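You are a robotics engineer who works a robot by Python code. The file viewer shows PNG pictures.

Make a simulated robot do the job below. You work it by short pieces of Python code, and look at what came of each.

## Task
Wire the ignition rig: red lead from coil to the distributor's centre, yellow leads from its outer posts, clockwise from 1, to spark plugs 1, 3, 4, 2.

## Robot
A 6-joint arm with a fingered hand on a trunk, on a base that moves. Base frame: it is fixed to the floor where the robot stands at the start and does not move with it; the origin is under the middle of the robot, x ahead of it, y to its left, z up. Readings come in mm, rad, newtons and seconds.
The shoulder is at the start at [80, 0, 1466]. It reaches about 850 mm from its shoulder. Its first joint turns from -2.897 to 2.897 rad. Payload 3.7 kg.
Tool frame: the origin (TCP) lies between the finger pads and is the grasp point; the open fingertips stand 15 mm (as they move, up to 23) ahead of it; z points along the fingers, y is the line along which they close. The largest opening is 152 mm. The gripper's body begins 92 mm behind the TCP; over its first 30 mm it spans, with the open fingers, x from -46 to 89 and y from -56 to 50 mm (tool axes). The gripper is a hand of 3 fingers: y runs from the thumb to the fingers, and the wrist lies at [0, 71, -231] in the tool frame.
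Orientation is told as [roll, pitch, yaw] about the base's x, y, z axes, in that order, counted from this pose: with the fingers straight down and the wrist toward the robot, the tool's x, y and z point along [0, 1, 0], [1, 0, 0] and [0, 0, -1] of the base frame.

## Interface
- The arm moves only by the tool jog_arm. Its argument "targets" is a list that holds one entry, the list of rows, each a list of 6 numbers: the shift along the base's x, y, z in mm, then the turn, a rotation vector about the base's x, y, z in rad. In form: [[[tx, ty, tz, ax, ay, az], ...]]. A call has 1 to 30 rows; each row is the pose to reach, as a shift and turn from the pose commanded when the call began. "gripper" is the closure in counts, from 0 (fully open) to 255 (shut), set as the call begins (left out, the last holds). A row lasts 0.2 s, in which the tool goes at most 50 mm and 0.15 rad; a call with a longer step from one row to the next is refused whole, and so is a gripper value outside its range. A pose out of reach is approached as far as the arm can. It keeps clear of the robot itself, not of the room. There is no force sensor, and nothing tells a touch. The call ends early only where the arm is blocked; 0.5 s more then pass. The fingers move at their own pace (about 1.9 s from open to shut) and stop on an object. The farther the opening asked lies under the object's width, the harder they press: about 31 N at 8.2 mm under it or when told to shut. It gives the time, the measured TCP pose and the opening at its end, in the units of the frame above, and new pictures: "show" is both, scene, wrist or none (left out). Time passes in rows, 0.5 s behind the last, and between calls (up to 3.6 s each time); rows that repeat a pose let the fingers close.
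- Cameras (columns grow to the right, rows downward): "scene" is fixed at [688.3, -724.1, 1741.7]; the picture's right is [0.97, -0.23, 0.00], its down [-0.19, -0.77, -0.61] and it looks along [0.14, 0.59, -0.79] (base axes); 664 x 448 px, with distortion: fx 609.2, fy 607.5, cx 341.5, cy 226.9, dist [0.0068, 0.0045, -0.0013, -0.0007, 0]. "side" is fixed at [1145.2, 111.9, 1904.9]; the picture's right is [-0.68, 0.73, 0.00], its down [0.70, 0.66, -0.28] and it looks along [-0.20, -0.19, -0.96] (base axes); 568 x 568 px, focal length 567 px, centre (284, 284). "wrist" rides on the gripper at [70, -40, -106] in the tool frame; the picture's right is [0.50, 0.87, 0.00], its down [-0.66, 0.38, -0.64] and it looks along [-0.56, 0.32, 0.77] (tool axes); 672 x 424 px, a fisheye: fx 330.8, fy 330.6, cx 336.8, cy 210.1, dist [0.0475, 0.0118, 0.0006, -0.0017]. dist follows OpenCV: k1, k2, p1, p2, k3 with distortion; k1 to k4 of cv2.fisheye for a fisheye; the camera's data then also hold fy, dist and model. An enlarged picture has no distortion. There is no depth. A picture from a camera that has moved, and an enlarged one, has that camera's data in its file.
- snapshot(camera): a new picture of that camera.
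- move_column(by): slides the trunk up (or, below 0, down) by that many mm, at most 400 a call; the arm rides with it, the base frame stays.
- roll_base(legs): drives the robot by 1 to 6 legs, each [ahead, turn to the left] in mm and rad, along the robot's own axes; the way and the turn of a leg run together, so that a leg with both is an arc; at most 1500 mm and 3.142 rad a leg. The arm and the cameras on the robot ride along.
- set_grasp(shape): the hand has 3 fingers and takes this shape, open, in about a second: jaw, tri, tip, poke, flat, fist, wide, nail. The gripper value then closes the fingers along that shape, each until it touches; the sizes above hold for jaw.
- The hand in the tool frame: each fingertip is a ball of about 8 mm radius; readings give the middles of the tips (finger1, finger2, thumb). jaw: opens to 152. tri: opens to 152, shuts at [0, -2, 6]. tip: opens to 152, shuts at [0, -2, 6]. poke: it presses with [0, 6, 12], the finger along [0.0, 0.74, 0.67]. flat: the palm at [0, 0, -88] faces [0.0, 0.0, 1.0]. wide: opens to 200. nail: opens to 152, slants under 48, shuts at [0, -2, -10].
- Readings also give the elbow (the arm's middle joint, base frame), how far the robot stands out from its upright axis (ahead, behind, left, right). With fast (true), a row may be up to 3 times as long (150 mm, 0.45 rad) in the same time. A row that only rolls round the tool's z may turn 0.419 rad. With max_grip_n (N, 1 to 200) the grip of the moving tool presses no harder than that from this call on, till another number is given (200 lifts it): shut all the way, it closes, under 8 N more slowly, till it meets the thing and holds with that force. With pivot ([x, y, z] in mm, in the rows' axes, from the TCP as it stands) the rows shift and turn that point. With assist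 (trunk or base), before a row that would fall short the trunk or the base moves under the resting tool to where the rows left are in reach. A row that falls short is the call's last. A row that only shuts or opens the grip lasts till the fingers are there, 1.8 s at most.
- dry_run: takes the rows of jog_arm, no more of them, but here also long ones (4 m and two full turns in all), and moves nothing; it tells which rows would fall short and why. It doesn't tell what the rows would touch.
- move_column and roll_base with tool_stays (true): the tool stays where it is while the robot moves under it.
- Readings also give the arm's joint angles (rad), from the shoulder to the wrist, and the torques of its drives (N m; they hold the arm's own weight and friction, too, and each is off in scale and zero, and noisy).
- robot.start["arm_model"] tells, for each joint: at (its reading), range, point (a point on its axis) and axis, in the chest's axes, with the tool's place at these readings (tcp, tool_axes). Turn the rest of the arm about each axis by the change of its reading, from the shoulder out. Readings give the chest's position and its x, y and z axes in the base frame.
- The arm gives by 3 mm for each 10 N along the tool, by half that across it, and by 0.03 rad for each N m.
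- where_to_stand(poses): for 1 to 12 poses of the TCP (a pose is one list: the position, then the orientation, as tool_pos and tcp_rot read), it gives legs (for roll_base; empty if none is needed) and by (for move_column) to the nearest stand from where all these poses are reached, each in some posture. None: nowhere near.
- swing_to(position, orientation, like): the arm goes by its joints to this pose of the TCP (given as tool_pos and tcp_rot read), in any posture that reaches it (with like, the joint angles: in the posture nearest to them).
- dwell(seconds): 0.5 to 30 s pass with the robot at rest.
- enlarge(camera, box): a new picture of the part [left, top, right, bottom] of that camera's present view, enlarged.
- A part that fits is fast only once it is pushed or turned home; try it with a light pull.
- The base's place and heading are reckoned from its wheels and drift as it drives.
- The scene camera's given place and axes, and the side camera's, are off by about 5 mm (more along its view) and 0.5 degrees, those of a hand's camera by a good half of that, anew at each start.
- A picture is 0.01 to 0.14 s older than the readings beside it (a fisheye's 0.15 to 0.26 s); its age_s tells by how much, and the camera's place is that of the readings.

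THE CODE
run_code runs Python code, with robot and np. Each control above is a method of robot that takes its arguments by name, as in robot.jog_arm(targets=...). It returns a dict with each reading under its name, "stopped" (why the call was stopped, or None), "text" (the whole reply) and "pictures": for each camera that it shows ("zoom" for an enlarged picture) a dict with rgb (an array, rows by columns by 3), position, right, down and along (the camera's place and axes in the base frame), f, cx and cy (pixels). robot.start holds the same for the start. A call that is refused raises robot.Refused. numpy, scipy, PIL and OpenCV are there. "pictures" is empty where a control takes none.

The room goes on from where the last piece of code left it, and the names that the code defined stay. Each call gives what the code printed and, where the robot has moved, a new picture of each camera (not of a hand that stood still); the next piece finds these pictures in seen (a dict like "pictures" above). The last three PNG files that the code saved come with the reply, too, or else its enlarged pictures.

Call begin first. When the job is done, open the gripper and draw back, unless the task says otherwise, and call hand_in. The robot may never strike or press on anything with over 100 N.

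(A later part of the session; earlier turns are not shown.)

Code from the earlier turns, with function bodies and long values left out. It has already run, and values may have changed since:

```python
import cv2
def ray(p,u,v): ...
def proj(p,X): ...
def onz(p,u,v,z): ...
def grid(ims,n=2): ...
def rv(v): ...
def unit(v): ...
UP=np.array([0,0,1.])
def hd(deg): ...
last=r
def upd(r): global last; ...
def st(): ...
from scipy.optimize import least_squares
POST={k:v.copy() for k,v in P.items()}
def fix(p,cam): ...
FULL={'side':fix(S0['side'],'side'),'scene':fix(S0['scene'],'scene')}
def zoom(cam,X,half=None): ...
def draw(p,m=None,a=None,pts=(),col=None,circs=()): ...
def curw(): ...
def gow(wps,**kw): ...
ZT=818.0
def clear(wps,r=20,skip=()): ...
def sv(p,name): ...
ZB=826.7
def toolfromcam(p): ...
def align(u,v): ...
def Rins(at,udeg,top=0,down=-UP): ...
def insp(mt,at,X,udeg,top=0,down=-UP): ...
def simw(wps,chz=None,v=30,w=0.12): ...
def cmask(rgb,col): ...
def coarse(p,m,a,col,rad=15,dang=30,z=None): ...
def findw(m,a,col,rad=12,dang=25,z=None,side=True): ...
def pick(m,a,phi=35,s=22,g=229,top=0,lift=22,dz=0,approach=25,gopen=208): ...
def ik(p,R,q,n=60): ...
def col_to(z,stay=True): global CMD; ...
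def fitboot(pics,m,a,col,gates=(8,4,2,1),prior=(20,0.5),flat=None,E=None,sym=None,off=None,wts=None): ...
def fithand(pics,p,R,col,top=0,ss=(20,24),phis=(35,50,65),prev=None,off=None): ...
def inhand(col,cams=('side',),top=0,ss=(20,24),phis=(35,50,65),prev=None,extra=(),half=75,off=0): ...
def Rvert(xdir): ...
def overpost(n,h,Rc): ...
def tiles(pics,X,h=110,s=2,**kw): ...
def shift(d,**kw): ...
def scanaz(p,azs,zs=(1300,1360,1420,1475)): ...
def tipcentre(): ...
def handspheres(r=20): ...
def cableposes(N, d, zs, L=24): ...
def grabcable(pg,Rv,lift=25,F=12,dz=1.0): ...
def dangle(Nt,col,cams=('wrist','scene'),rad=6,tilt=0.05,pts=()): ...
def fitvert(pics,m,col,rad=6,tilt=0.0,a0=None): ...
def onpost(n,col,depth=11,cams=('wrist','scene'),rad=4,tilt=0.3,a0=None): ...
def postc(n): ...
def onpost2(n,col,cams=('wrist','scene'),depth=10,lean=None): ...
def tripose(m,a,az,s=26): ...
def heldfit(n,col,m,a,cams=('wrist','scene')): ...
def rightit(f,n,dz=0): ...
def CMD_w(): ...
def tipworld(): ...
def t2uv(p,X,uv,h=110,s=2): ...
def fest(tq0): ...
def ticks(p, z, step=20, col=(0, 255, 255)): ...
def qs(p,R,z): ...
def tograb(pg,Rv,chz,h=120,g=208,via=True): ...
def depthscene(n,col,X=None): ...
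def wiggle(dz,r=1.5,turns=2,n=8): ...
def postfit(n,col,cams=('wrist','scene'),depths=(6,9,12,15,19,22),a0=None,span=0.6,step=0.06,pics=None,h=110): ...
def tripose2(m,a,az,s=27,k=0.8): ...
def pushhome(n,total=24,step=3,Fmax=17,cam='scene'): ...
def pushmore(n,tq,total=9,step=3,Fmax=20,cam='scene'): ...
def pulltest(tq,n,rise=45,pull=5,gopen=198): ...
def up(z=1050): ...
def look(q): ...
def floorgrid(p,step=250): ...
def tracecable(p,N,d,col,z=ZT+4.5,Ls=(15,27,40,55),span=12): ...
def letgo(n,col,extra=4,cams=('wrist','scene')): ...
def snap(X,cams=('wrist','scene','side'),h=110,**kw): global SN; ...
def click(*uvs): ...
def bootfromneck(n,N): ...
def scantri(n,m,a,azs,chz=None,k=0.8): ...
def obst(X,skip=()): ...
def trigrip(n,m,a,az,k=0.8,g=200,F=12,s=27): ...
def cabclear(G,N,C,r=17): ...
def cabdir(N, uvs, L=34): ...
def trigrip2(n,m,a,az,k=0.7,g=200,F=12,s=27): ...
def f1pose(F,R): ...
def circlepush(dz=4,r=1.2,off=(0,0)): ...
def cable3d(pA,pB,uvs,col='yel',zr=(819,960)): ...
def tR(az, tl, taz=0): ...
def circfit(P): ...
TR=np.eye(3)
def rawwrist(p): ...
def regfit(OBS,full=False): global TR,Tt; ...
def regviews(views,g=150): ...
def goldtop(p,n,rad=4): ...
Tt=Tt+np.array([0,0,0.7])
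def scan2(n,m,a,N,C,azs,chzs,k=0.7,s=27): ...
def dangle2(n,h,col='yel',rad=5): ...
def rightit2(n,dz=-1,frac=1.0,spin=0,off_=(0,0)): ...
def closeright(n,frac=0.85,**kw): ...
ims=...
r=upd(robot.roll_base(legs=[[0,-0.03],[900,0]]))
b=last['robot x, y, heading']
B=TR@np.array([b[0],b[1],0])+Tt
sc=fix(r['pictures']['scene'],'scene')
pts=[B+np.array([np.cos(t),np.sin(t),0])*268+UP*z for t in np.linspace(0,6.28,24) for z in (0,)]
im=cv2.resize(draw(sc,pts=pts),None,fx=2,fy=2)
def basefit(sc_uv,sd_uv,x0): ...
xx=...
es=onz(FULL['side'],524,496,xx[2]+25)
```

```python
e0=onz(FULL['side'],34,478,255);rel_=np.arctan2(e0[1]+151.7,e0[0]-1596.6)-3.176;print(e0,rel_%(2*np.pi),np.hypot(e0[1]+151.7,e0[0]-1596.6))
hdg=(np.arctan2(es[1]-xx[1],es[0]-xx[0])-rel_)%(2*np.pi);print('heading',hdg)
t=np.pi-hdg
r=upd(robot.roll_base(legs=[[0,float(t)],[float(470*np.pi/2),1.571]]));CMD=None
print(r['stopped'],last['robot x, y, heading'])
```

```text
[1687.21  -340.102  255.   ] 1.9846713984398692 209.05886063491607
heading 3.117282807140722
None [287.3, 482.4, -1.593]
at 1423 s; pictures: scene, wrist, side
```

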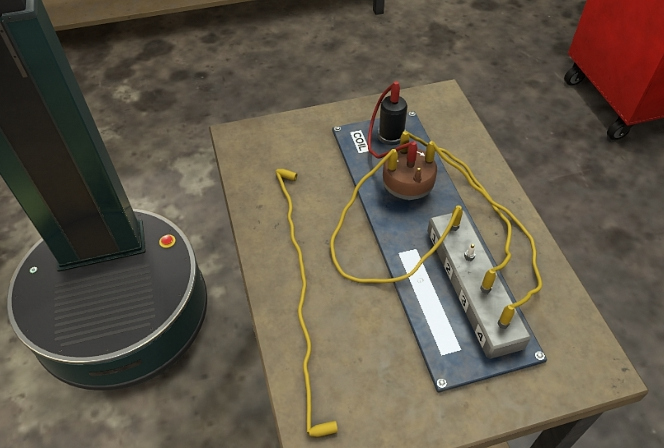

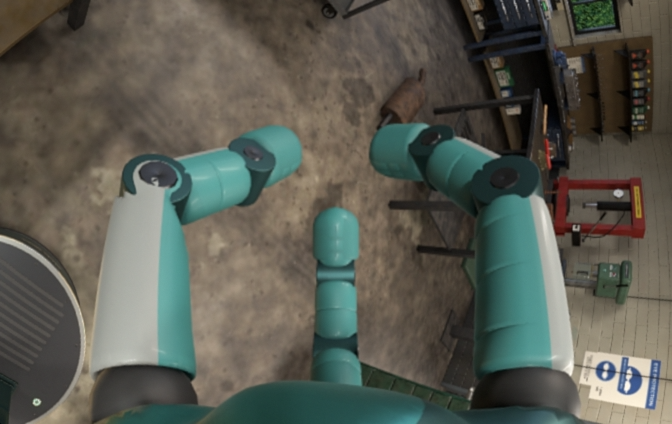

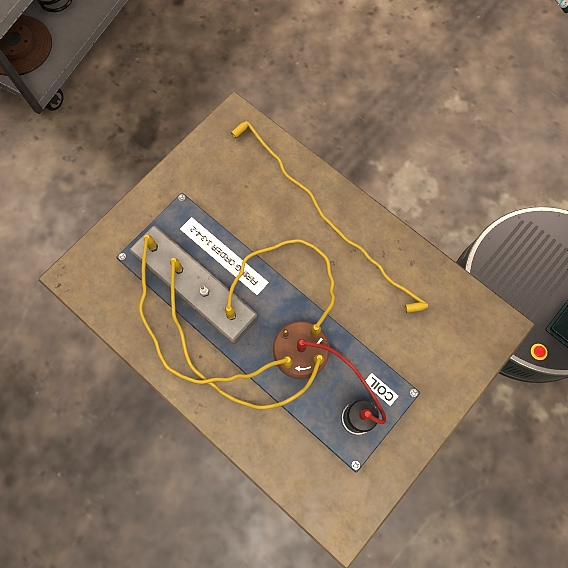

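```python
xx=basefit([(9,300),(20,267),(45,238),(150,212),(180,228),(194,265),(180,315),(140,346),(90,360),(45,355),(17,330)],[(567,210),(530,208),(495,221),(473,247),(467,270)],[244,400,230,263])
es=onz(FULL['side'],539,352,255);es2=onz(FULL['scene'],167,240,255);print(es,es2)
es=(es+es2)/2
hdg=(np.arctan2(es[1]-xx[1],es[0]-xx[0])-rel_)%(2*np.pi);print('heading',hdg,np.degrees(hdg))
```

```text
[251. 377. 235. 262.] [ 1. -2. -2.  1.  3. -4.  7.  0. -3.  2. -1.  5.  0.  0. -2. -5.]
[447.092 465.458 255.   ] [440.767 458.476 255.   ]
heading 4.713073180336005 270.0392017695534
at 1423 s; pictures: none, as the robot has not moved
```

```python
r=upd(robot.roll_base(legs=[[447,0],[0,1.571],[105,0]]));CMD=None
print(r['stopped'],last['robot x, y, heading']);st()
b=last['robot x, y, heading']
TR=rv(UP*(0-b[2]));Tt=np.array([356,-70,-0.8])-TR@np.array([b[0],b[1],0])
print(curw()[0])
```

```text
None [368.4, 24.0, 0.016]
pos [835.6, 20.4, 1111.5] rot [0.929, -0.432, -1.277] gap 33.8 tips [[20.9, 11.7, 5.9], [-20.2, 11.6, 5.7], [0.2, -25.1, 5.8]]
  q [0.332, -0.063, 0.0, 2.442, 0.782, -1.876, 0.878] tq [0.0, 4.3, -0.57, 4.53, 0.29, 1.04, -0.04] chest [371.5, 27.0, 1443.3] base [368.4, 24.0, 0.016] elbow [466.4, 25.2, 1100.6]
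[ 823.083  -81.074 1110.7  ]
at 1431 s; pictures: scene, wrist, side
```

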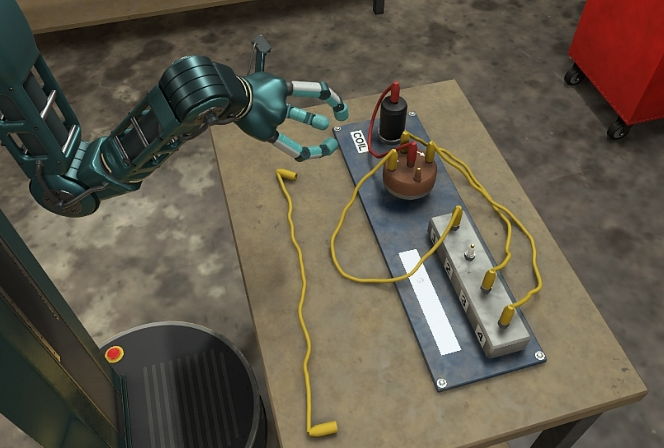

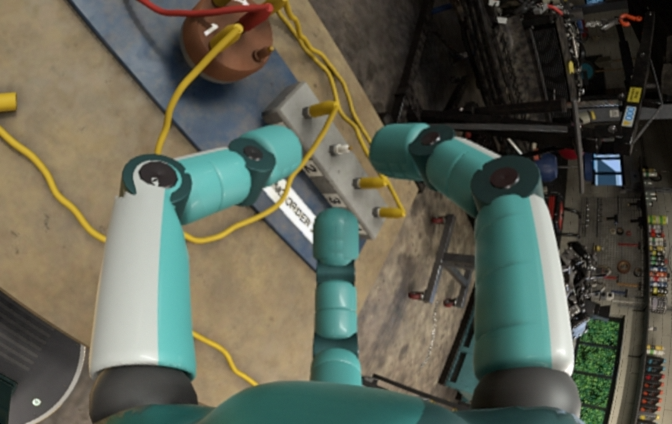

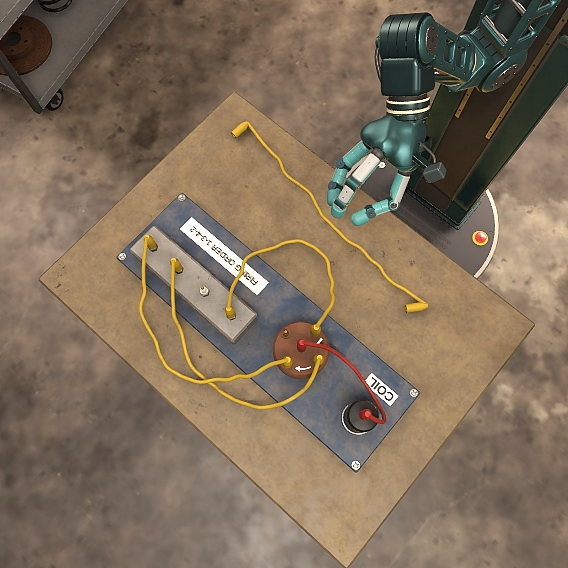

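```python
pw=fix(robot.snapshot(camera='wrist')['pictures']['wrist'],'wrist')
print(proj(pw,POST['p4']),proj(pw,POST['s2']))
OB=[(ray(rawwrist(pw),272,50.5),'p4'),(ray(rawwrist(pw),348,150),'s2')]
# coarse: keep z fixed
def regfit2(OBS,wz=3.0):
    global TR,Tt
    C0=np.array([1030,-100,920.])
    def un(x):
        R=rv(np.array([0,0,x[3]]));return R,C0+x[:3]-R@C0
    def res(x):
        R,t=un(x);o=[]
        for (org,d),n in OBS:
            org=R@org+t;d=R@d;e=(POST[n] if isinstance(n,str) else n)-org;o.append(e-d*(e@d))
        o.append([x[2]*wz]);return np.concatenate(o)
    s=least_squares(res,np.zeros(4),x_scale=[1,1,1,.01]);TR,Tt=un(s.x)
    print('reg',s.x.round(4),'res',np.linalg.norm(s.fun[:3*len(OBS)].reshape(-1,3),axis=1).round(1))
regfit2(OB)
b=last['robot x, y, heading'];print('true',TR@np.array([b[0],b[1],0])+Tt,b[2]+np.arctan2(TR[1,0],TR[0,0]))
p,R=curw()
wps=[(np.array([900,-80,1080.]),tR(15,0.7,0)),(np.array([950,-80,1020.]),tR(0,0.2,0)),(np.array([950,-80,1010.]),tR(0,0,0))]
print(simw(wps),simw(wps,1380))
```

```text
[261.956  26.875] [346.031 126.788]
reg [  3.102 -78.455   0.099   0.046] res [1.7 2.1]
true [366.483 -85.127   0.099] 0.06217679734009448
((True, 0.11399020750166278, array([ 0.212,  0.691,  0.   ,  1.155,  0.729, -1.874,  1.641])), [(80.0, 'p1'), (89.5, 'c'), (89.9, 'p4')]) ((False, 0, array([ 0.316,  0.177,  0.   ,  2.496,  0.883, -2.007,  1.229])), [(80.0, 'p1'), (89.5, 'c'), (89.9, 'p4')])
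at 1431 s; pictures: none, as the robot has not moved
```

```python
gow(wps,v=20,w=0.1,hold=1,gripper=150)
views=[([1010,-30,1005],0,['p4']),([1010,-30,1005],310,['p4']),([1045,-190,985],310,['s2']),([1045,-190,985],20,['s2']),([1045,-190,985],80,['s2'])]
for P,az,_ in views: print(P,az,qs(np.array(P,float),Rvert(hd(az)),1443),clear([(np.array(P,float),Rvert(hd(az)))],45)[:1])
OB,ims=regviews(views[:4])
regfit2(OB,wz=0.1)
sv(grid(ims,4),'a.png')
```

```text
[1010, -30, 1005] 0 [] [(29.3, 'c')]
[1010, -30, 1005] 310 [(0.56, 2.44)] [(40.3, 'p3')]
[1045, -190, 985] 310 [(0.23, 1.89)] [(44.8, 's3')]
[1045, -190, 985] 20 [] [(45.4, 's1')]
[1045, -190, 985] 80 [] [(46.1, 's3')]
Traceback (most recent call last):
  File "code241", line 4, in <module>
    OB,ims=regviews(views[:4])
           ~~~~~~~~^^^^^^^^^^^
  File "code156", line 14, in regviews
    p,R=curw();gow([(np.r_[p[:2],max(p[2],P[2])],R),(np.r_[P[:2],max(p[2],P[2])],Rvert(hd(az))),(np.array(P,float),Rvert(hd(az)))],v=20,hold=3,gripper=g)
               ~~~^^^^^^^^^^^^^^^^^^^^^^^^^^^^^^^^^^^^^^^^^^^^^^^^^^^^^^^^^^^^^^^^^^^^^^^^^^^^^^^^^^^^^^^^^^^^^^^^^^^^^^^^^^^^^^^^^^^^^^^^^^^^^^^^^^^^^^^
  File "code17", line 7, in gow
    return go([w2r(p,R) for p,R in wps],**kw)
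  File "code8", line 38, in go
    if not ok: raise Exception(f'row {m} of {len(rows)} not reachable, q={q}')
               ^^^^^^^^^^^^^^^^^^^^^^^^^^^^^^^^^^^^^^^^^^^^^^^^^^^^^^^^^^^^^^^
Exception: row 1 of 13 not reachable, q=[ 0.357  1.11   0.     0.19   0.7   -1.06   1.764]
at 1441 s; pictures: scene, wrist, side, 1680_zoom.png, 1683_zoom.png, 1686_zoom.png
```

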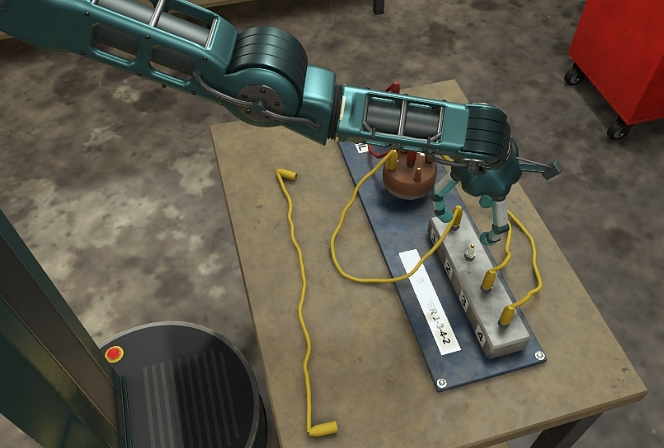

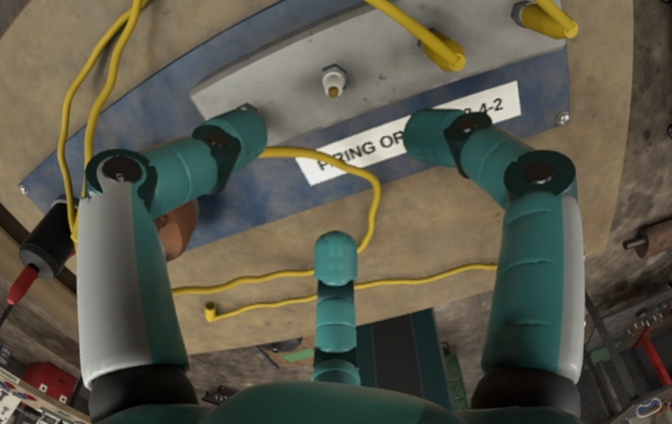

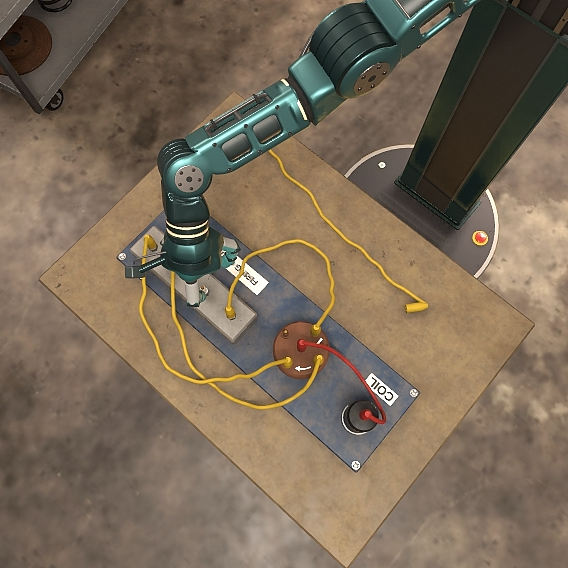

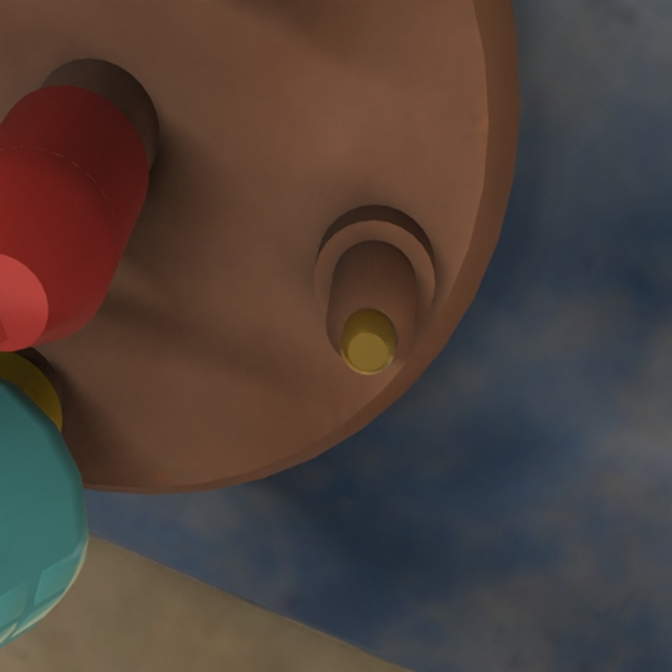

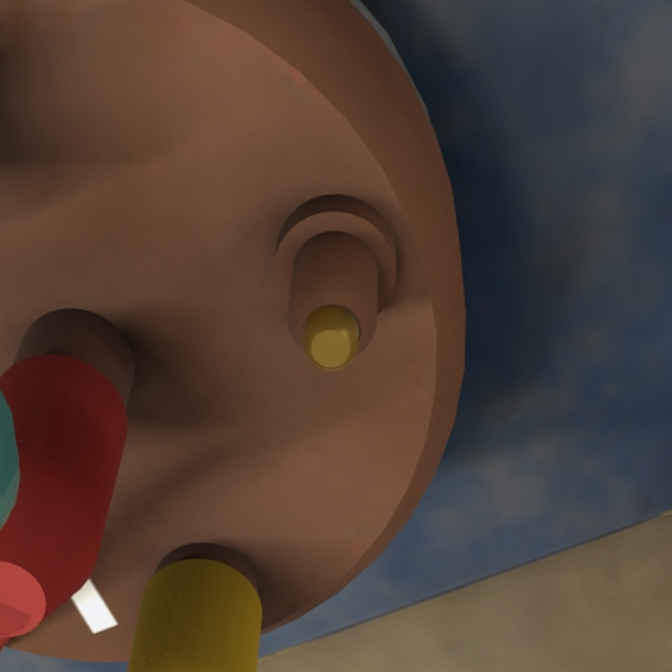

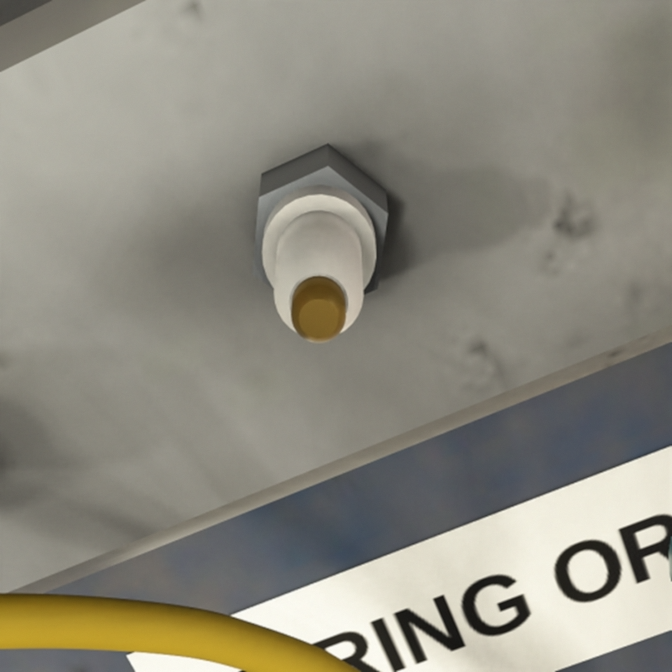

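```python
col_to(1380);st()
views=[([1045,-190,985],310,['s2']),([1030,-190,985],350,['s2']),([1000,-150,990],330,['s2']),([1010,-30,1005],310,['p4']),([1010,-30,1005],350,['p4'])]
for P,az,_ in views: print(P,az,qs(np.array(P,float),Rvert(hd(az)),1380),clear([(np.array(P,float),Rvert(hd(az)))],45)[:1])
OB=[];IM=[]
for v_ in views:
    try:
        o,i=regviews([v_]);OB+=o;IM+=i
    except Exception as e: print(v_,e)
regfit2(OB,wz=0.3)
sv(grid(IM,5),'a.png')
```

```text
pos [1041.2, -110.3, 985.9] rot [0.003, -0.004, -2.488] gap 63.2 tips [[34.6, 19.8, 6.3], [-33.6, 20.3, 6.1], [0.7, -39.9, 6.3]]
  q [0.349, 0.946, 0.0, 0.782, 0.578, -1.335, 2.133] tq [0.1, 14.3, -0.66, 5.07, 0.29, 0.77, 0.0] chest [372.0, 25.8, 1382.3] base [368.3, 24.0, 0.016] elbow [733.8, -68.8, 1208.4]
[1045, -190, 985] 310 [(0.68, 2.13)] [(44.8, 's3')]
[1030, -190, 985] 350 [] [(43.2, 's1')]
[1000, -150, 990] 330 [(0.36, 1.98)] [(50.2, 's1')]
[1010, -30, 1005] 310 [(0.47, 2.53)] [(40.3, 'p3')]
[1010, -30, 1005] 350 [(0.3, 1.86)] [(29.7, 'c')]
([1030, -190, 985], 350, ['s2']) row 5 of 8 not reachable, q=[ 0.374  1.341  0.     0.035  0.712 -1.31   1.336]
reg [ -1.003 -79.252   0.494   0.028] res [0.6 0.2 0.9 0.5]
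at 1451 s; pictures: scene, wrist, side, a.png
```

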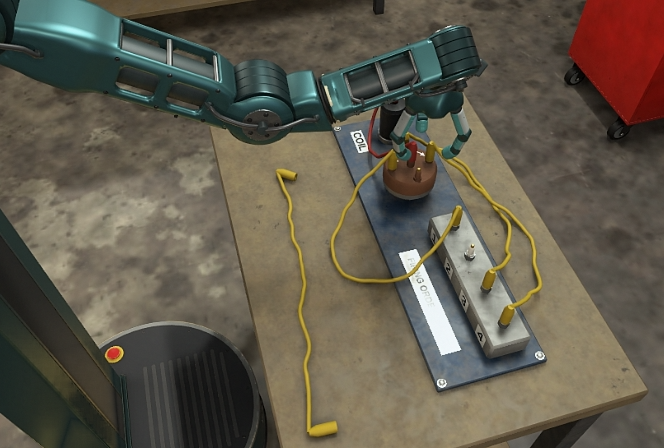

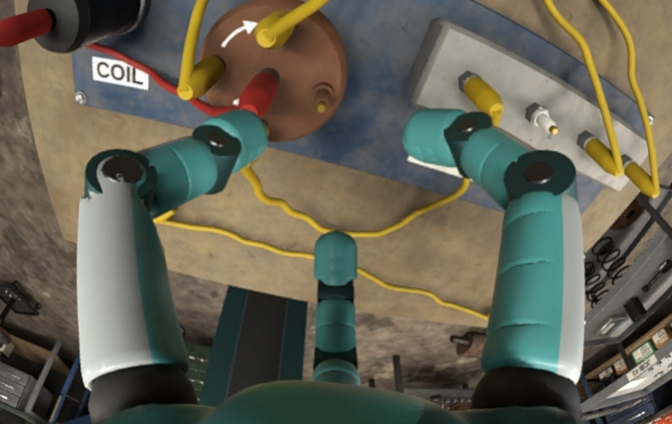

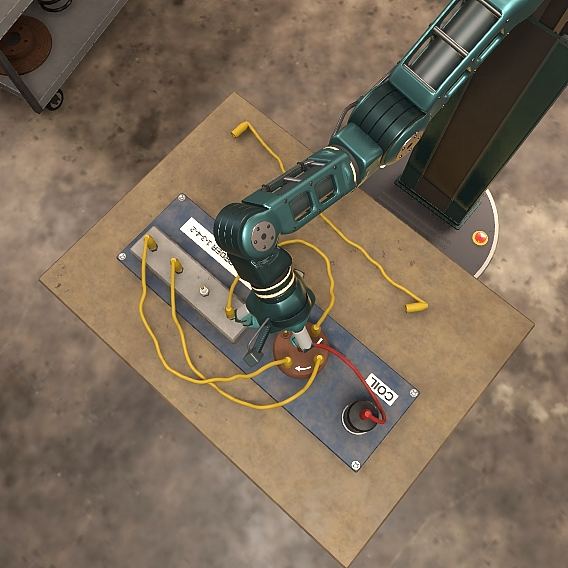

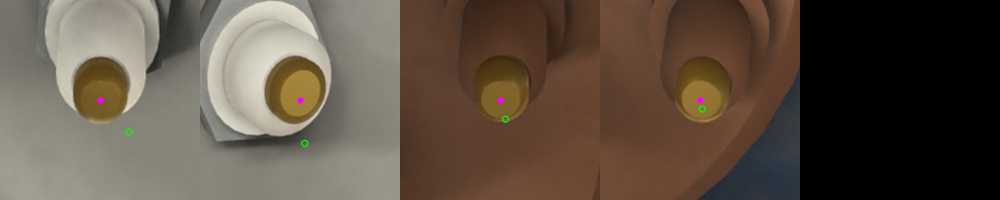

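```python
REG_NEAR2=(TR.copy(),Tt.copy())
b=last['robot x, y, heading'];print('true',TR@np.array([b[0],b[1],0])+Tt,b[2]+np.arctan2(TR[1,0],TR[0,0]))
X=np.array([765,85,ZB])
ims=snap(X,('scene','side'),h=170)
sv(grid(ims,2),'a.png')
```

```text
true [364.04  -74.11    0.494] 0.044427035280994315
at 1451 s; pictures: a.png
```

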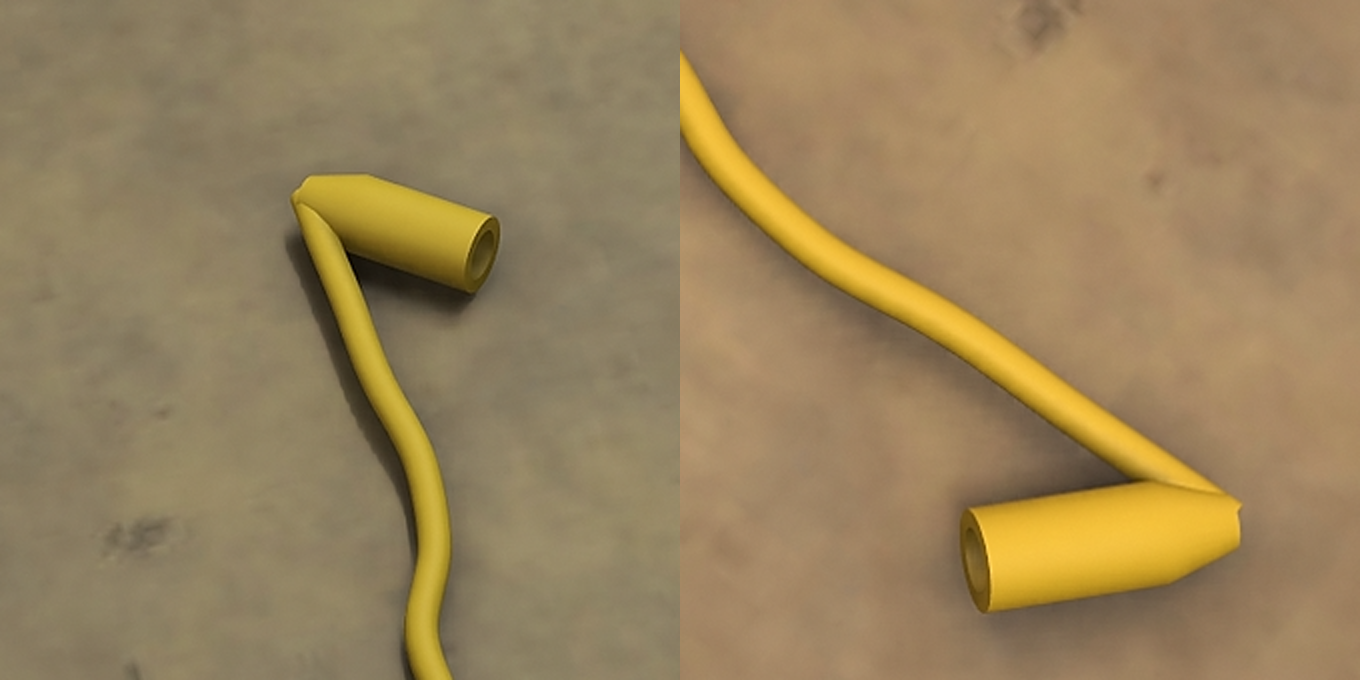

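```python
NA=click((300,193),(1238,520));print(NA)
MA=click((482,254),(976,560));print(MA)
NA=NA[0];MA=MA[0]
pics=SN[0]
for pc in pics:
    T=tracecable(pc,NA,[0.1,-1,0],'yel',Ls=(20,30,41,52,65),span=7);print(T.round(1))
Tc=T
pt=Tc[3];d=unit(Tc[4]-Tc[2]);print(pt,np.degrees(np.arctan2(d[1],d[0])))
CP=cableposes(pt,d,ZT,L=0)
for ex,(p,R) in CP.items():
    S=handspheres(19);P=p+S[:,:3]@R.T
    L=np.array([NA+(MA-NA)*t for t in np.linspace(0.25,1,20)])
    dd=(np.linalg.norm(P[:,None]-L[None],axis=2)-S[:,3:4]-8.5).min()
    print(ex,round(np.degrees(np.arctan2(R[1,0],R[0,0]))),'boot clr',round(dd,1),[(z,qs(p,R,z),qs(p+UP*130,R,z)) for z in (1380,1440)])
```

```text
(array([764.062, 129.799, 825.635]), [0.2, 0.2])
(array([798.508, 103.095, 825.841]), [0.4, 0.4])
[[764.1 129.8 822.5]
 [767.4 110.  822.5]
 [768.4 100.1 822.5]
 [769.3  89.1 822.5]
 [770.4  78.1 822.5]
 [772.6  65.3 822.5]]
[[764.1 129.8 822.5]
 [766.1 109.9 822.5]
 [767.   99.9 822.5]
 [768.1  89.  822.5]
 [769.1  78.  822.5]
 [771.5  65.2 822.5]]
[768.141  89.002 822.5  ] -84.61494756115945
0 95 boot clr -10.1 [(1380, [], []), (1440, [], [])]
-60 35 boot clr -2.4 [(1380, [(0.09, 1.41)], []), (1440, [(0.27, 1.26)], [])]
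60 155 boot clr -2.4 [(1380, [], []), (1440, [(0.0, -0.63)], [])]
120 -145 boot clr -10.1 [(1380, [(0.27, -1.66)], []), (1440, [(0.45, -1.51)], [])]
180 -85 boot clr -2.4 [(1380, [(0.34, -2.66)], [(0.19, -2.81)]), (1440, [(0.42, -2.58)], [(0.26, -2.74)])]
240 -25 boot clr -10.1 [(1380, [(0.69, 2.3)], [(0.26, 2.54)]), (1440, [(0.83, 2.17)], [(0.46, 2.43)])]
at 1451 s; pictures: none, as the robot has not moved
```

```python
pg,Rv=CP[-60]
p,R=curw()
wps1=[(np.array([960,-10,1015.]),tR(0,0.35,0))]
gow(wps1,v=20,w=0.1,hold=1,gripper=213)
col_to(1445)
wps=[(np.array([830,60,1000.]),tR(20,0.5,0)),(np.array([790,80,920.]),tR(35,0.2,0)),(pg+d*12+UP*34,Rv)]
print(simw(wps))
gow(wps,v=20,w=0.1,hold=3);st()
pz=zoom('wrist',pt+np.array([10,15,0]),half=110)
T=tracecable(pz,NA,[0.1,-1,0],'yel',Ls=(20,30,41,52,65),span=8);print(T.round(1))
sv(draw(pz,pts=list(Tc)+[NA,MA]),'a.png')
```

```text
((True, 0.12588115881115636, array([-0.191,  0.215,  0.   ,  1.419,  0.673, -1.86 ,  1.316])), [(34.0, 'table'), (53.0, 'p1'), (63.9, 'c')])
pos [772.9, 161.1, 867.5] rot [0.005, -0.004, -0.979] gap 25.7 tips [[17.4, 10.0, 6.4], [-18.6, 9.3, 6.0], [0.4, -19.9, 5.8]]
  q [-0.187, 0.199, 0.0, 1.45, 0.672, -1.871, 1.316] tq [-0.14, 6.9, -0.42, 4.66, 0.28, 0.07, 0.08] chest [372.7, 25.7, 1441.4] base [368.3, 24.0, 0.016] elbow [550.5, 47.2, 1115.0]
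[[764.1 129.8 822.5]
 [767.3 110.  822.5]
 [768.5 100.1 822.5]
 [769.5  89.1 822.5]
 [770.7  78.2 822.5]
 [772.1  65.3 822.5]]
at 1458 s; pictures: scene, wrist, side, a.png
```

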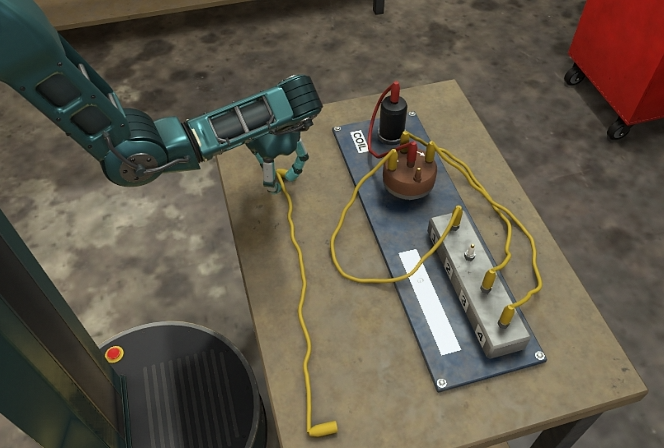

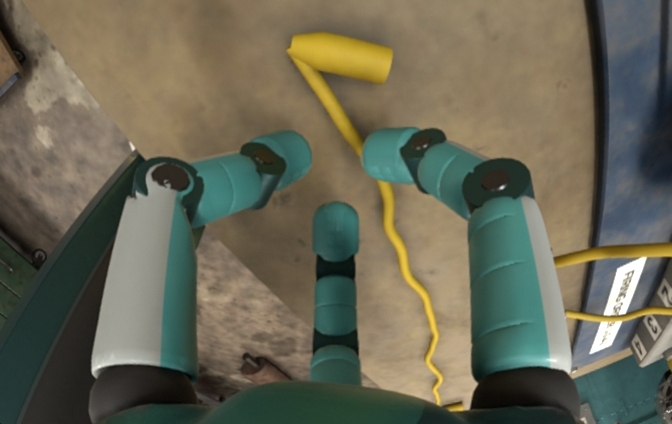

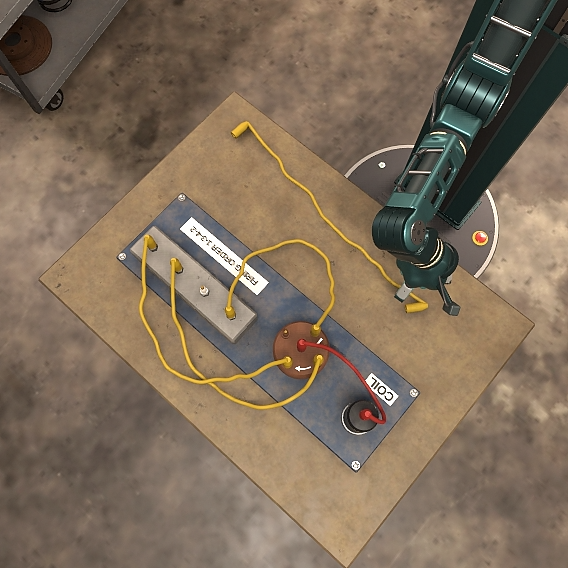

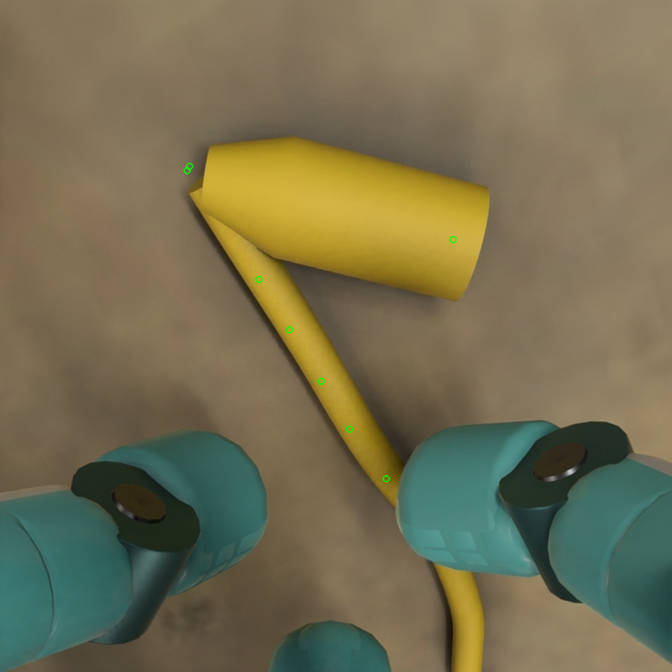

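```python
d=unit(T[4]-T[2]);pt=T[3]+d*2.5
pg,Rv=cableposes(pt,d,ZT,L=0)[-60]
gow([(pg+d*12+UP*8,Rv)],v=6,hold=1,usecmd=True)
gow([(pg+d*12+UP*4,Rv),(pg+UP*4,Rv)],v=3,hold=2,usecmd=True)
print(curw()[0]-pg)
i1=snap(pt+np.array([10,15,0]),('wrist','scene'),h=150)
sv(grid(i1,2),'a.png')
```

```text
[-0.043 -0.022  5.094]
at 1461 s; pictures: scene, wrist, side, a.png
```

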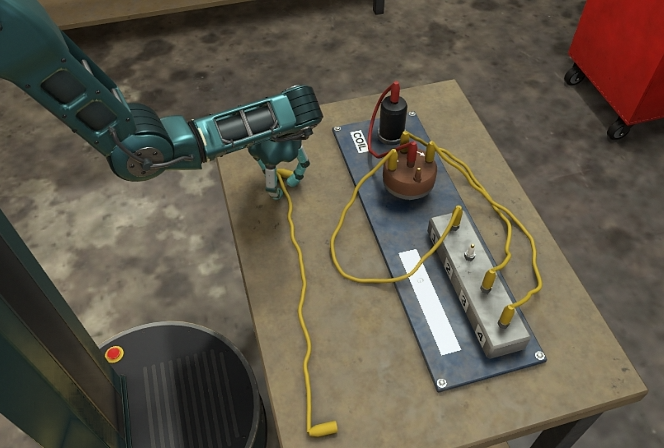

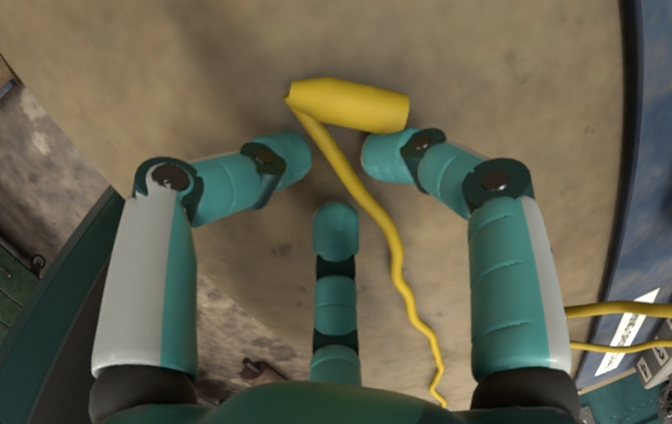

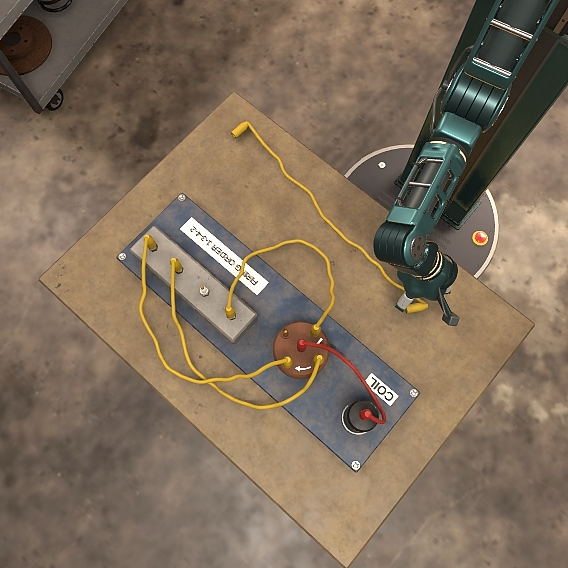

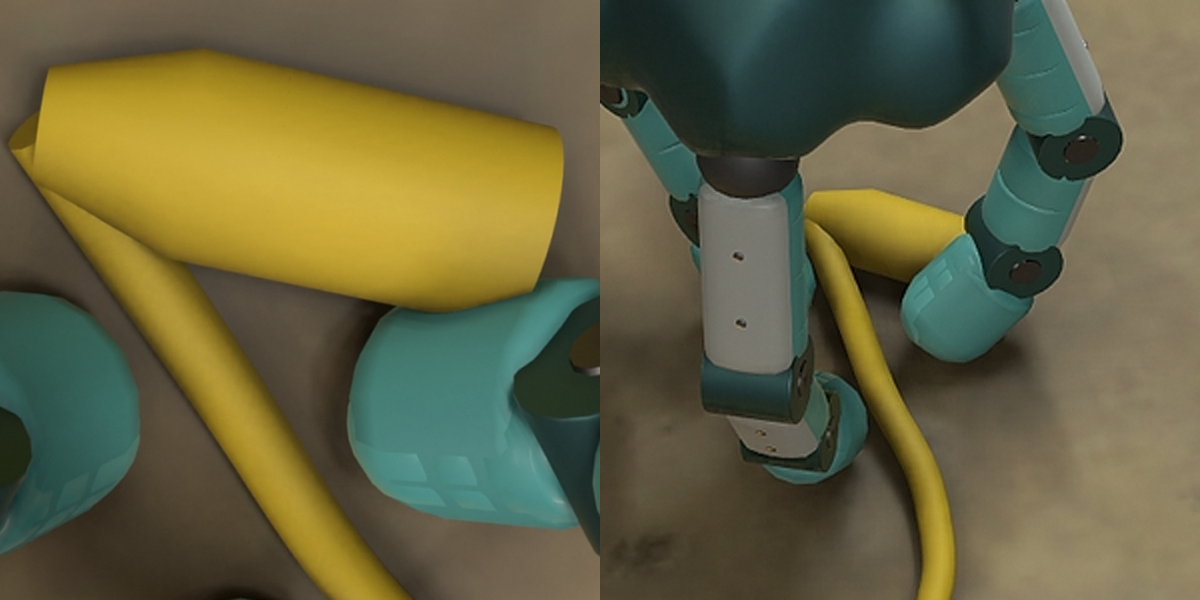

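```python
gow((pg+UP*0.8,Rv),v=2,hold=1,usecmd=True);print(curw()[0]-pg)
gow((pg+UP*0.8,Rv),hold=4,usecmd=True,gripper=255,max_grip_n=12);st()
gow((pg+UP*14,Rv),v=4,hold=2,usecmd=True);st()
i1=snap(pt+np.array([10,15,10]),('wrist','scene'),h=150)
gow((pg+UP*48+np.array([8,-4,0]),rv(np.cross(-UP,hd(30))*0.12)@Rv),v=5,hold=3,usecmd=True);st()
i2=snap(pt+np.array([10,25,35]),('wrist','scene'),h=150)
sv(grid(i1+i2,2),'a.png')
```

```text
[-0.106  2.177  2.694]
pos [775.6, 174.6, 836.6] rot [0.0, -0.005, -0.971] gap 3.8 tips [[13.1, 7.2, 8.5], [-10.6, 5.9, 7.2], [0.2, -12.9, 6.2]]
  q [-0.222, 0.237, 0.0, 1.278, 0.654, -1.751, 1.253] tq [-0.41, 5.87, -0.41, 3.48, 0.07, 0.38, -0.02] chest [371.8, 25.0, 1441.2] base [368.3, 24.0, 0.016] elbow [564.3, 55.9, 1119.3]
pos [774.6, 173.2, 847.7] rot [-0.002, -0.002, -0.972] gap 3.5 tips [[12.3, 6.9, 7.5], [-8.6, 3.4, 6.4], [-0.6, -7.6, 5.1]]
  q [-0.22, 0.227, 0.0, 1.332, 0.661, -1.791, 1.283] tq [-0.03, 7.76, -0.47, 4.59, 0.31, 0.12, 0.06] chest [371.5, 25.6, 1440.8] base [368.3, 24.0, 0.016] elbow [562.6, 51.8, 1114.9]
pos [783.0, 168.4, 882.1] rot [0.116, -0.016, -0.974] gap 3.5 tips [[12.3, 6.9, 7.5], [-8.6, 3.4, 6.4], [-0.6, -7.6, 5.1]]
  q [-0.182, 0.159, 0.0, 1.555, 0.693, -1.845, 1.279] tq [0.01, 7.5, -0.51, 4.7, 0.35, 0.22, 0.03] chest [371.9, 25.7, 1440.8] base [368.3, 24.0, 0.016] elbow [538.0, 44.7, 1107.9]
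at 1467 s; pictures: scene, wrist, side, a.png
```

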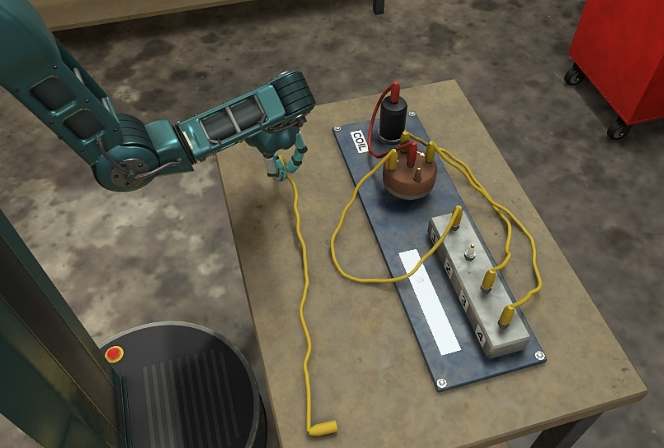

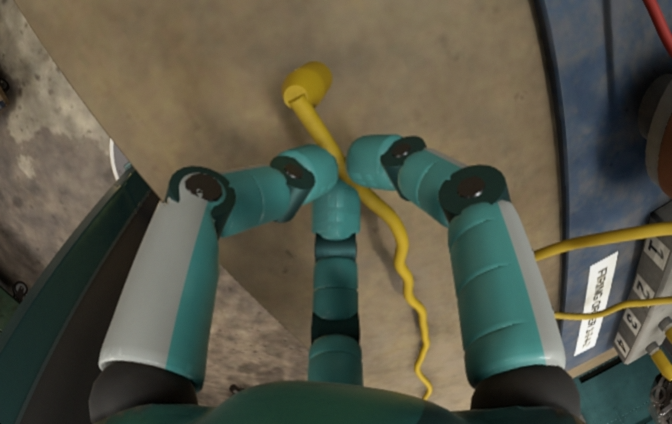

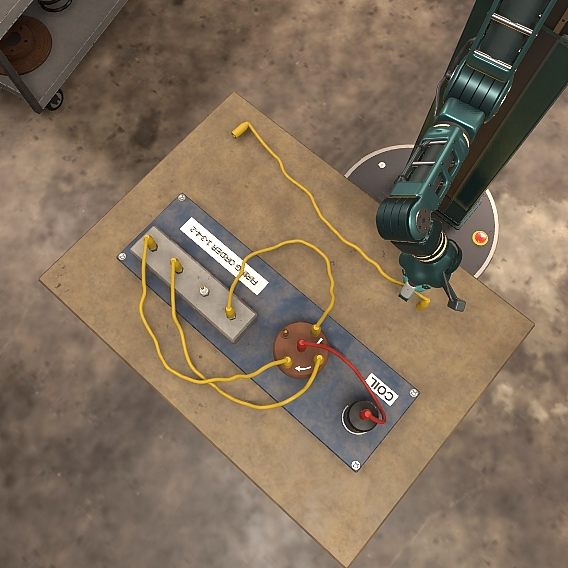

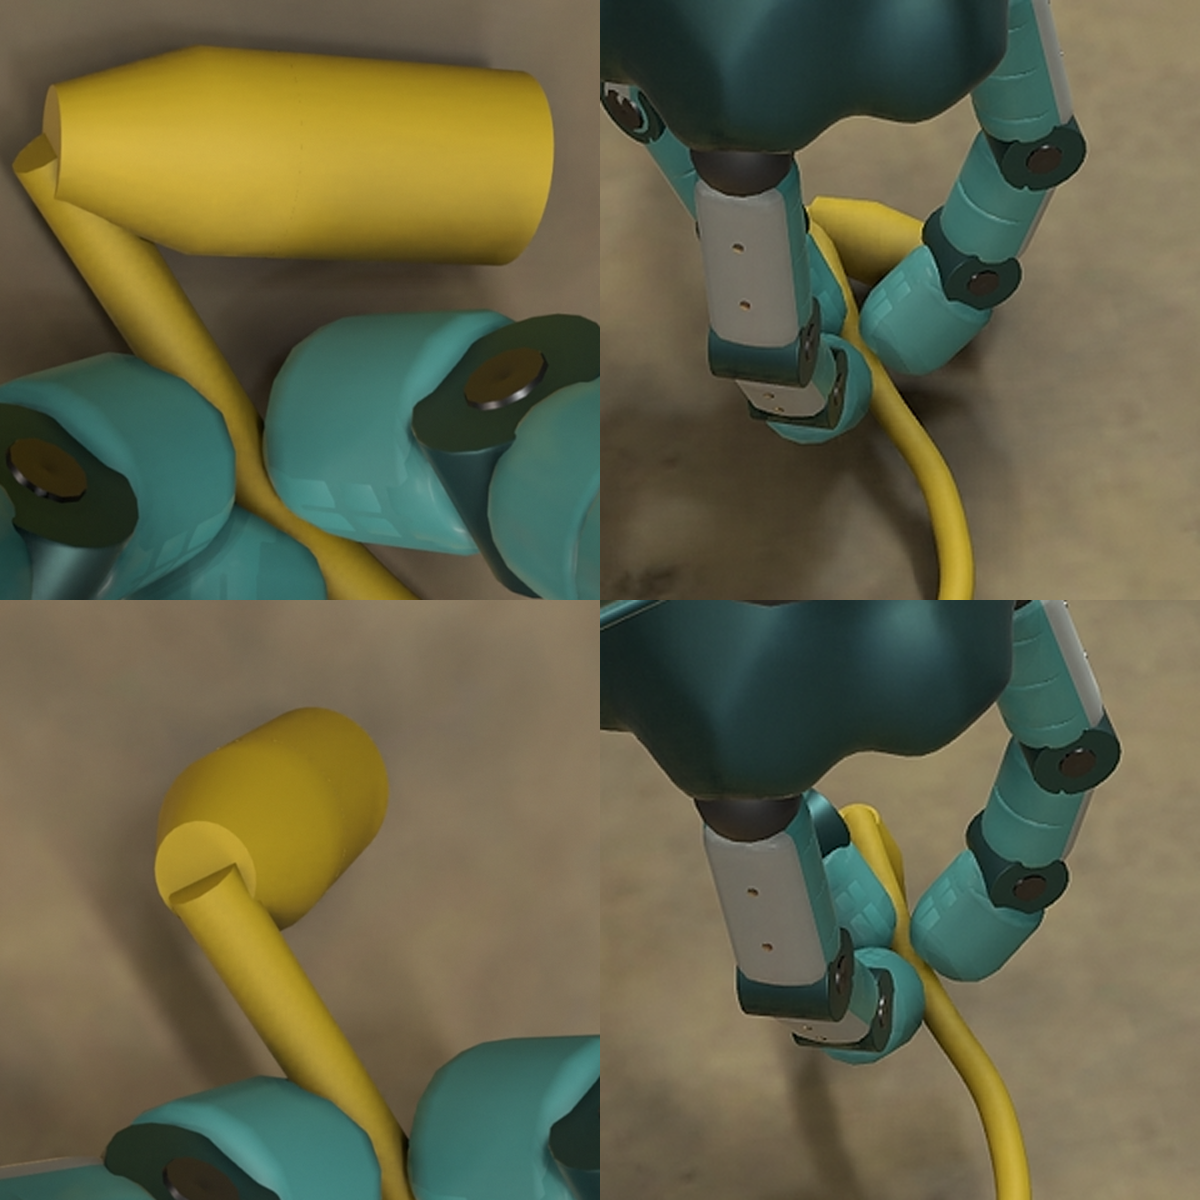

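```python
Nt,N,f,ims=dangle(np.array([24,-33,10.]),'yel',cams=('wrist','side'),rad=8)
n='p4'
for azb in (40,52,62):
    Rc=tR(azb-60,0.5,azb);P=overpost(n,10,Rc);P2=overpost(n,-10,Rc)
    print(azb,P[0].round(),clear([P2],14,skip=(n,)),[(z,qs(*P,z),qs(*P2,z)) for z in (1445,1400)],(Rc@Nt).round(1))
Rc=tR(352,0.5,52)
wps=[(np.array([790,55,950.]),tR(30,0.4,30)),(np.array([815,15,1020.]),tR(22,0.6,30)),(np.array([900,-15,1030.]),tR(5,0.55,45)),overpost(n,55,Rc),overpost(n,14,Rc)]
print(simw(wps))
sv(grid(ims,2),'a.png')
```

```text
mouth [772.543 123.615 836.873] axis [-0.072  0.013 -0.997] inl [96, 37] Nt [ 25.565 -30.953   5.582]
40 [975. -42. 967.] [(23.4, 'p1'), (29.7, 'c'), (30.0, 'cap')] [(1445, [(0.64, 1.51)], [(0.67, 1.43)]), (1400, [(0.57, 1.66)], [(0.6, 1.59)])] [32.9 18.9 14.1]
52 [980. -48. 967.] [(29.3, 'p1'), (32.3, 'cap'), (33.9, 'c')] [(1445, [(0.47, 1.3)], [(0.5, 1.22)]), (1400, [(0.39, 1.47)], [(0.42, 1.4)])] [28.3 25.4 14.1]
62 [984. -53. 967.] [(34.1, 'cap'), (34.2, 'p1'), (36.9, 'c')] [(1445, [(0.37, 1.07)], [(0.27, 0.88)]), (1400, [(0.27, 1.28)], [(0.31, 1.19)])] [23.4 29.9 14.1]
((True, 0.12442898569465632, array([ 0.325,  0.574,  0.   ,  1.018,  1.153, -1.555,  1.335])), [(35.6, 'p1'), (36.7, 'c'), (39.2, 'p4')])
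at 1471 s; pictures: a.png
```

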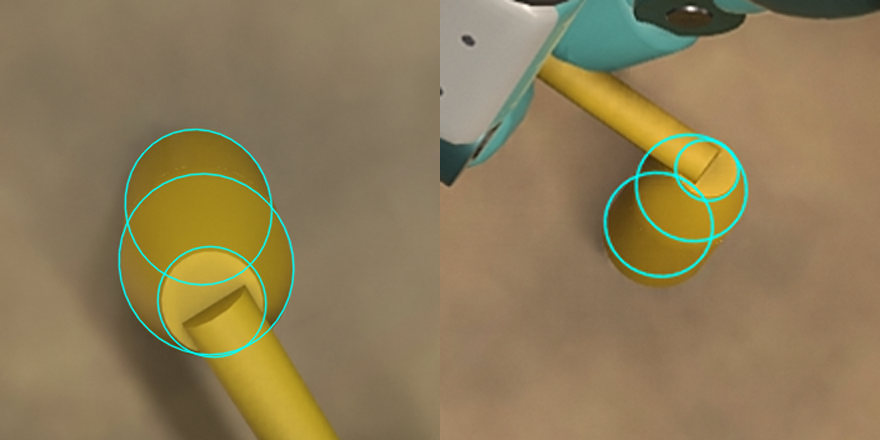

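```python
Nt=np.array([25,-32,8.])
Rc=tR(350,0.5,50)
wps=[(np.array([790,55,950.]),tR(30,0.4,30)),(np.array([815,15,1020.]),tR(22,0.6,30)),(np.array([900,-15,1030.]),tR(5,0.55,45)),overpost(n,55,Rc)]
gow(wps,v=10,w=0.06,hold=3,usecmd=True);st()
```

```text
pos [980.6, 30.5, 1014.4] rot [0.275, 0.426, -1.713] gap 3.6 tips [[12.3, 6.9, 7.5], [-8.6, 3.4, 6.4], [-0.6, -7.6, 5.1]]
  q [0.328, 0.538, 0.0, 1.25, 1.148, -1.606, 1.52] tq [-0.01, 10.62, -0.64, 5.22, 0.63, 0.6, -0.01] chest [372.5, 26.6, 1443.3] base [368.3, 24.0, 0.016] elbow [647.8, -34.1, 1165.5]
at 1483 s; pictures: scene, wrist, side
```

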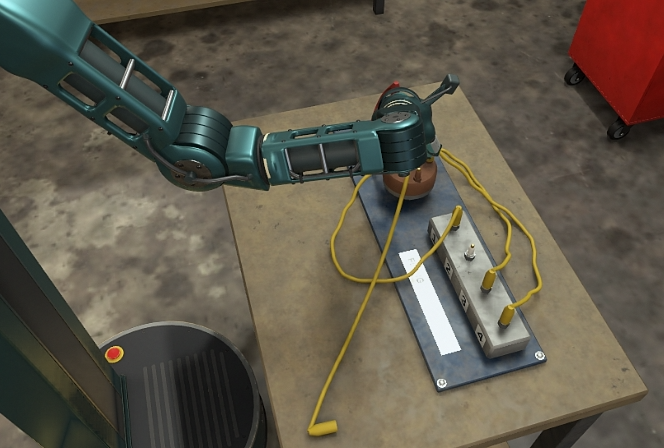

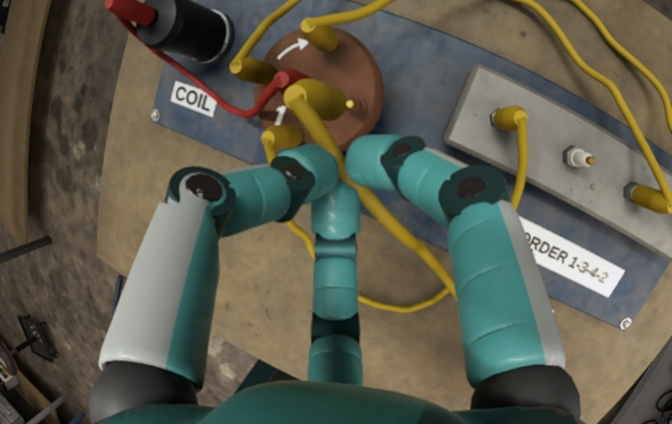

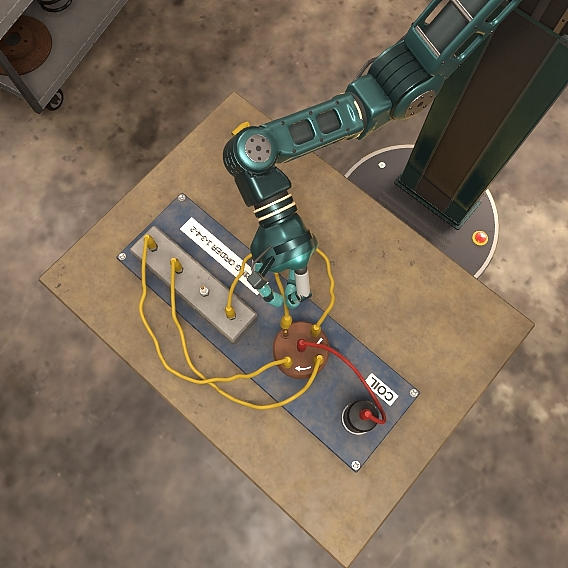

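```python
gow([overpost(n,12,Rc)],v=6,hold=2,usecmd=True)
robot.dwell(seconds=4)
Nt2,N,f,ims=dangle(Nt,'yel',cams=('wrist','side'),rad=7,tilt=0.0,pts=[POST[n]])
print(f[0]-POST[n])
ims+=tiles([zoom('scene',POST[n]+UP*15)],POST[n]+UP*15,m=f[0],a=f[1],pts=[POST[n]])
sv(grid(ims,3),'a.png')
```

```text
mouth [1004.463  -22.785  940.329] axis [-0. -0. -1.] inl [82, 28] Nt [ 23.471 -30.57   10.377]
[-3.439 -0.009 11.577]
at 1493 s; pictures: scene, wrist, side, a.png
```

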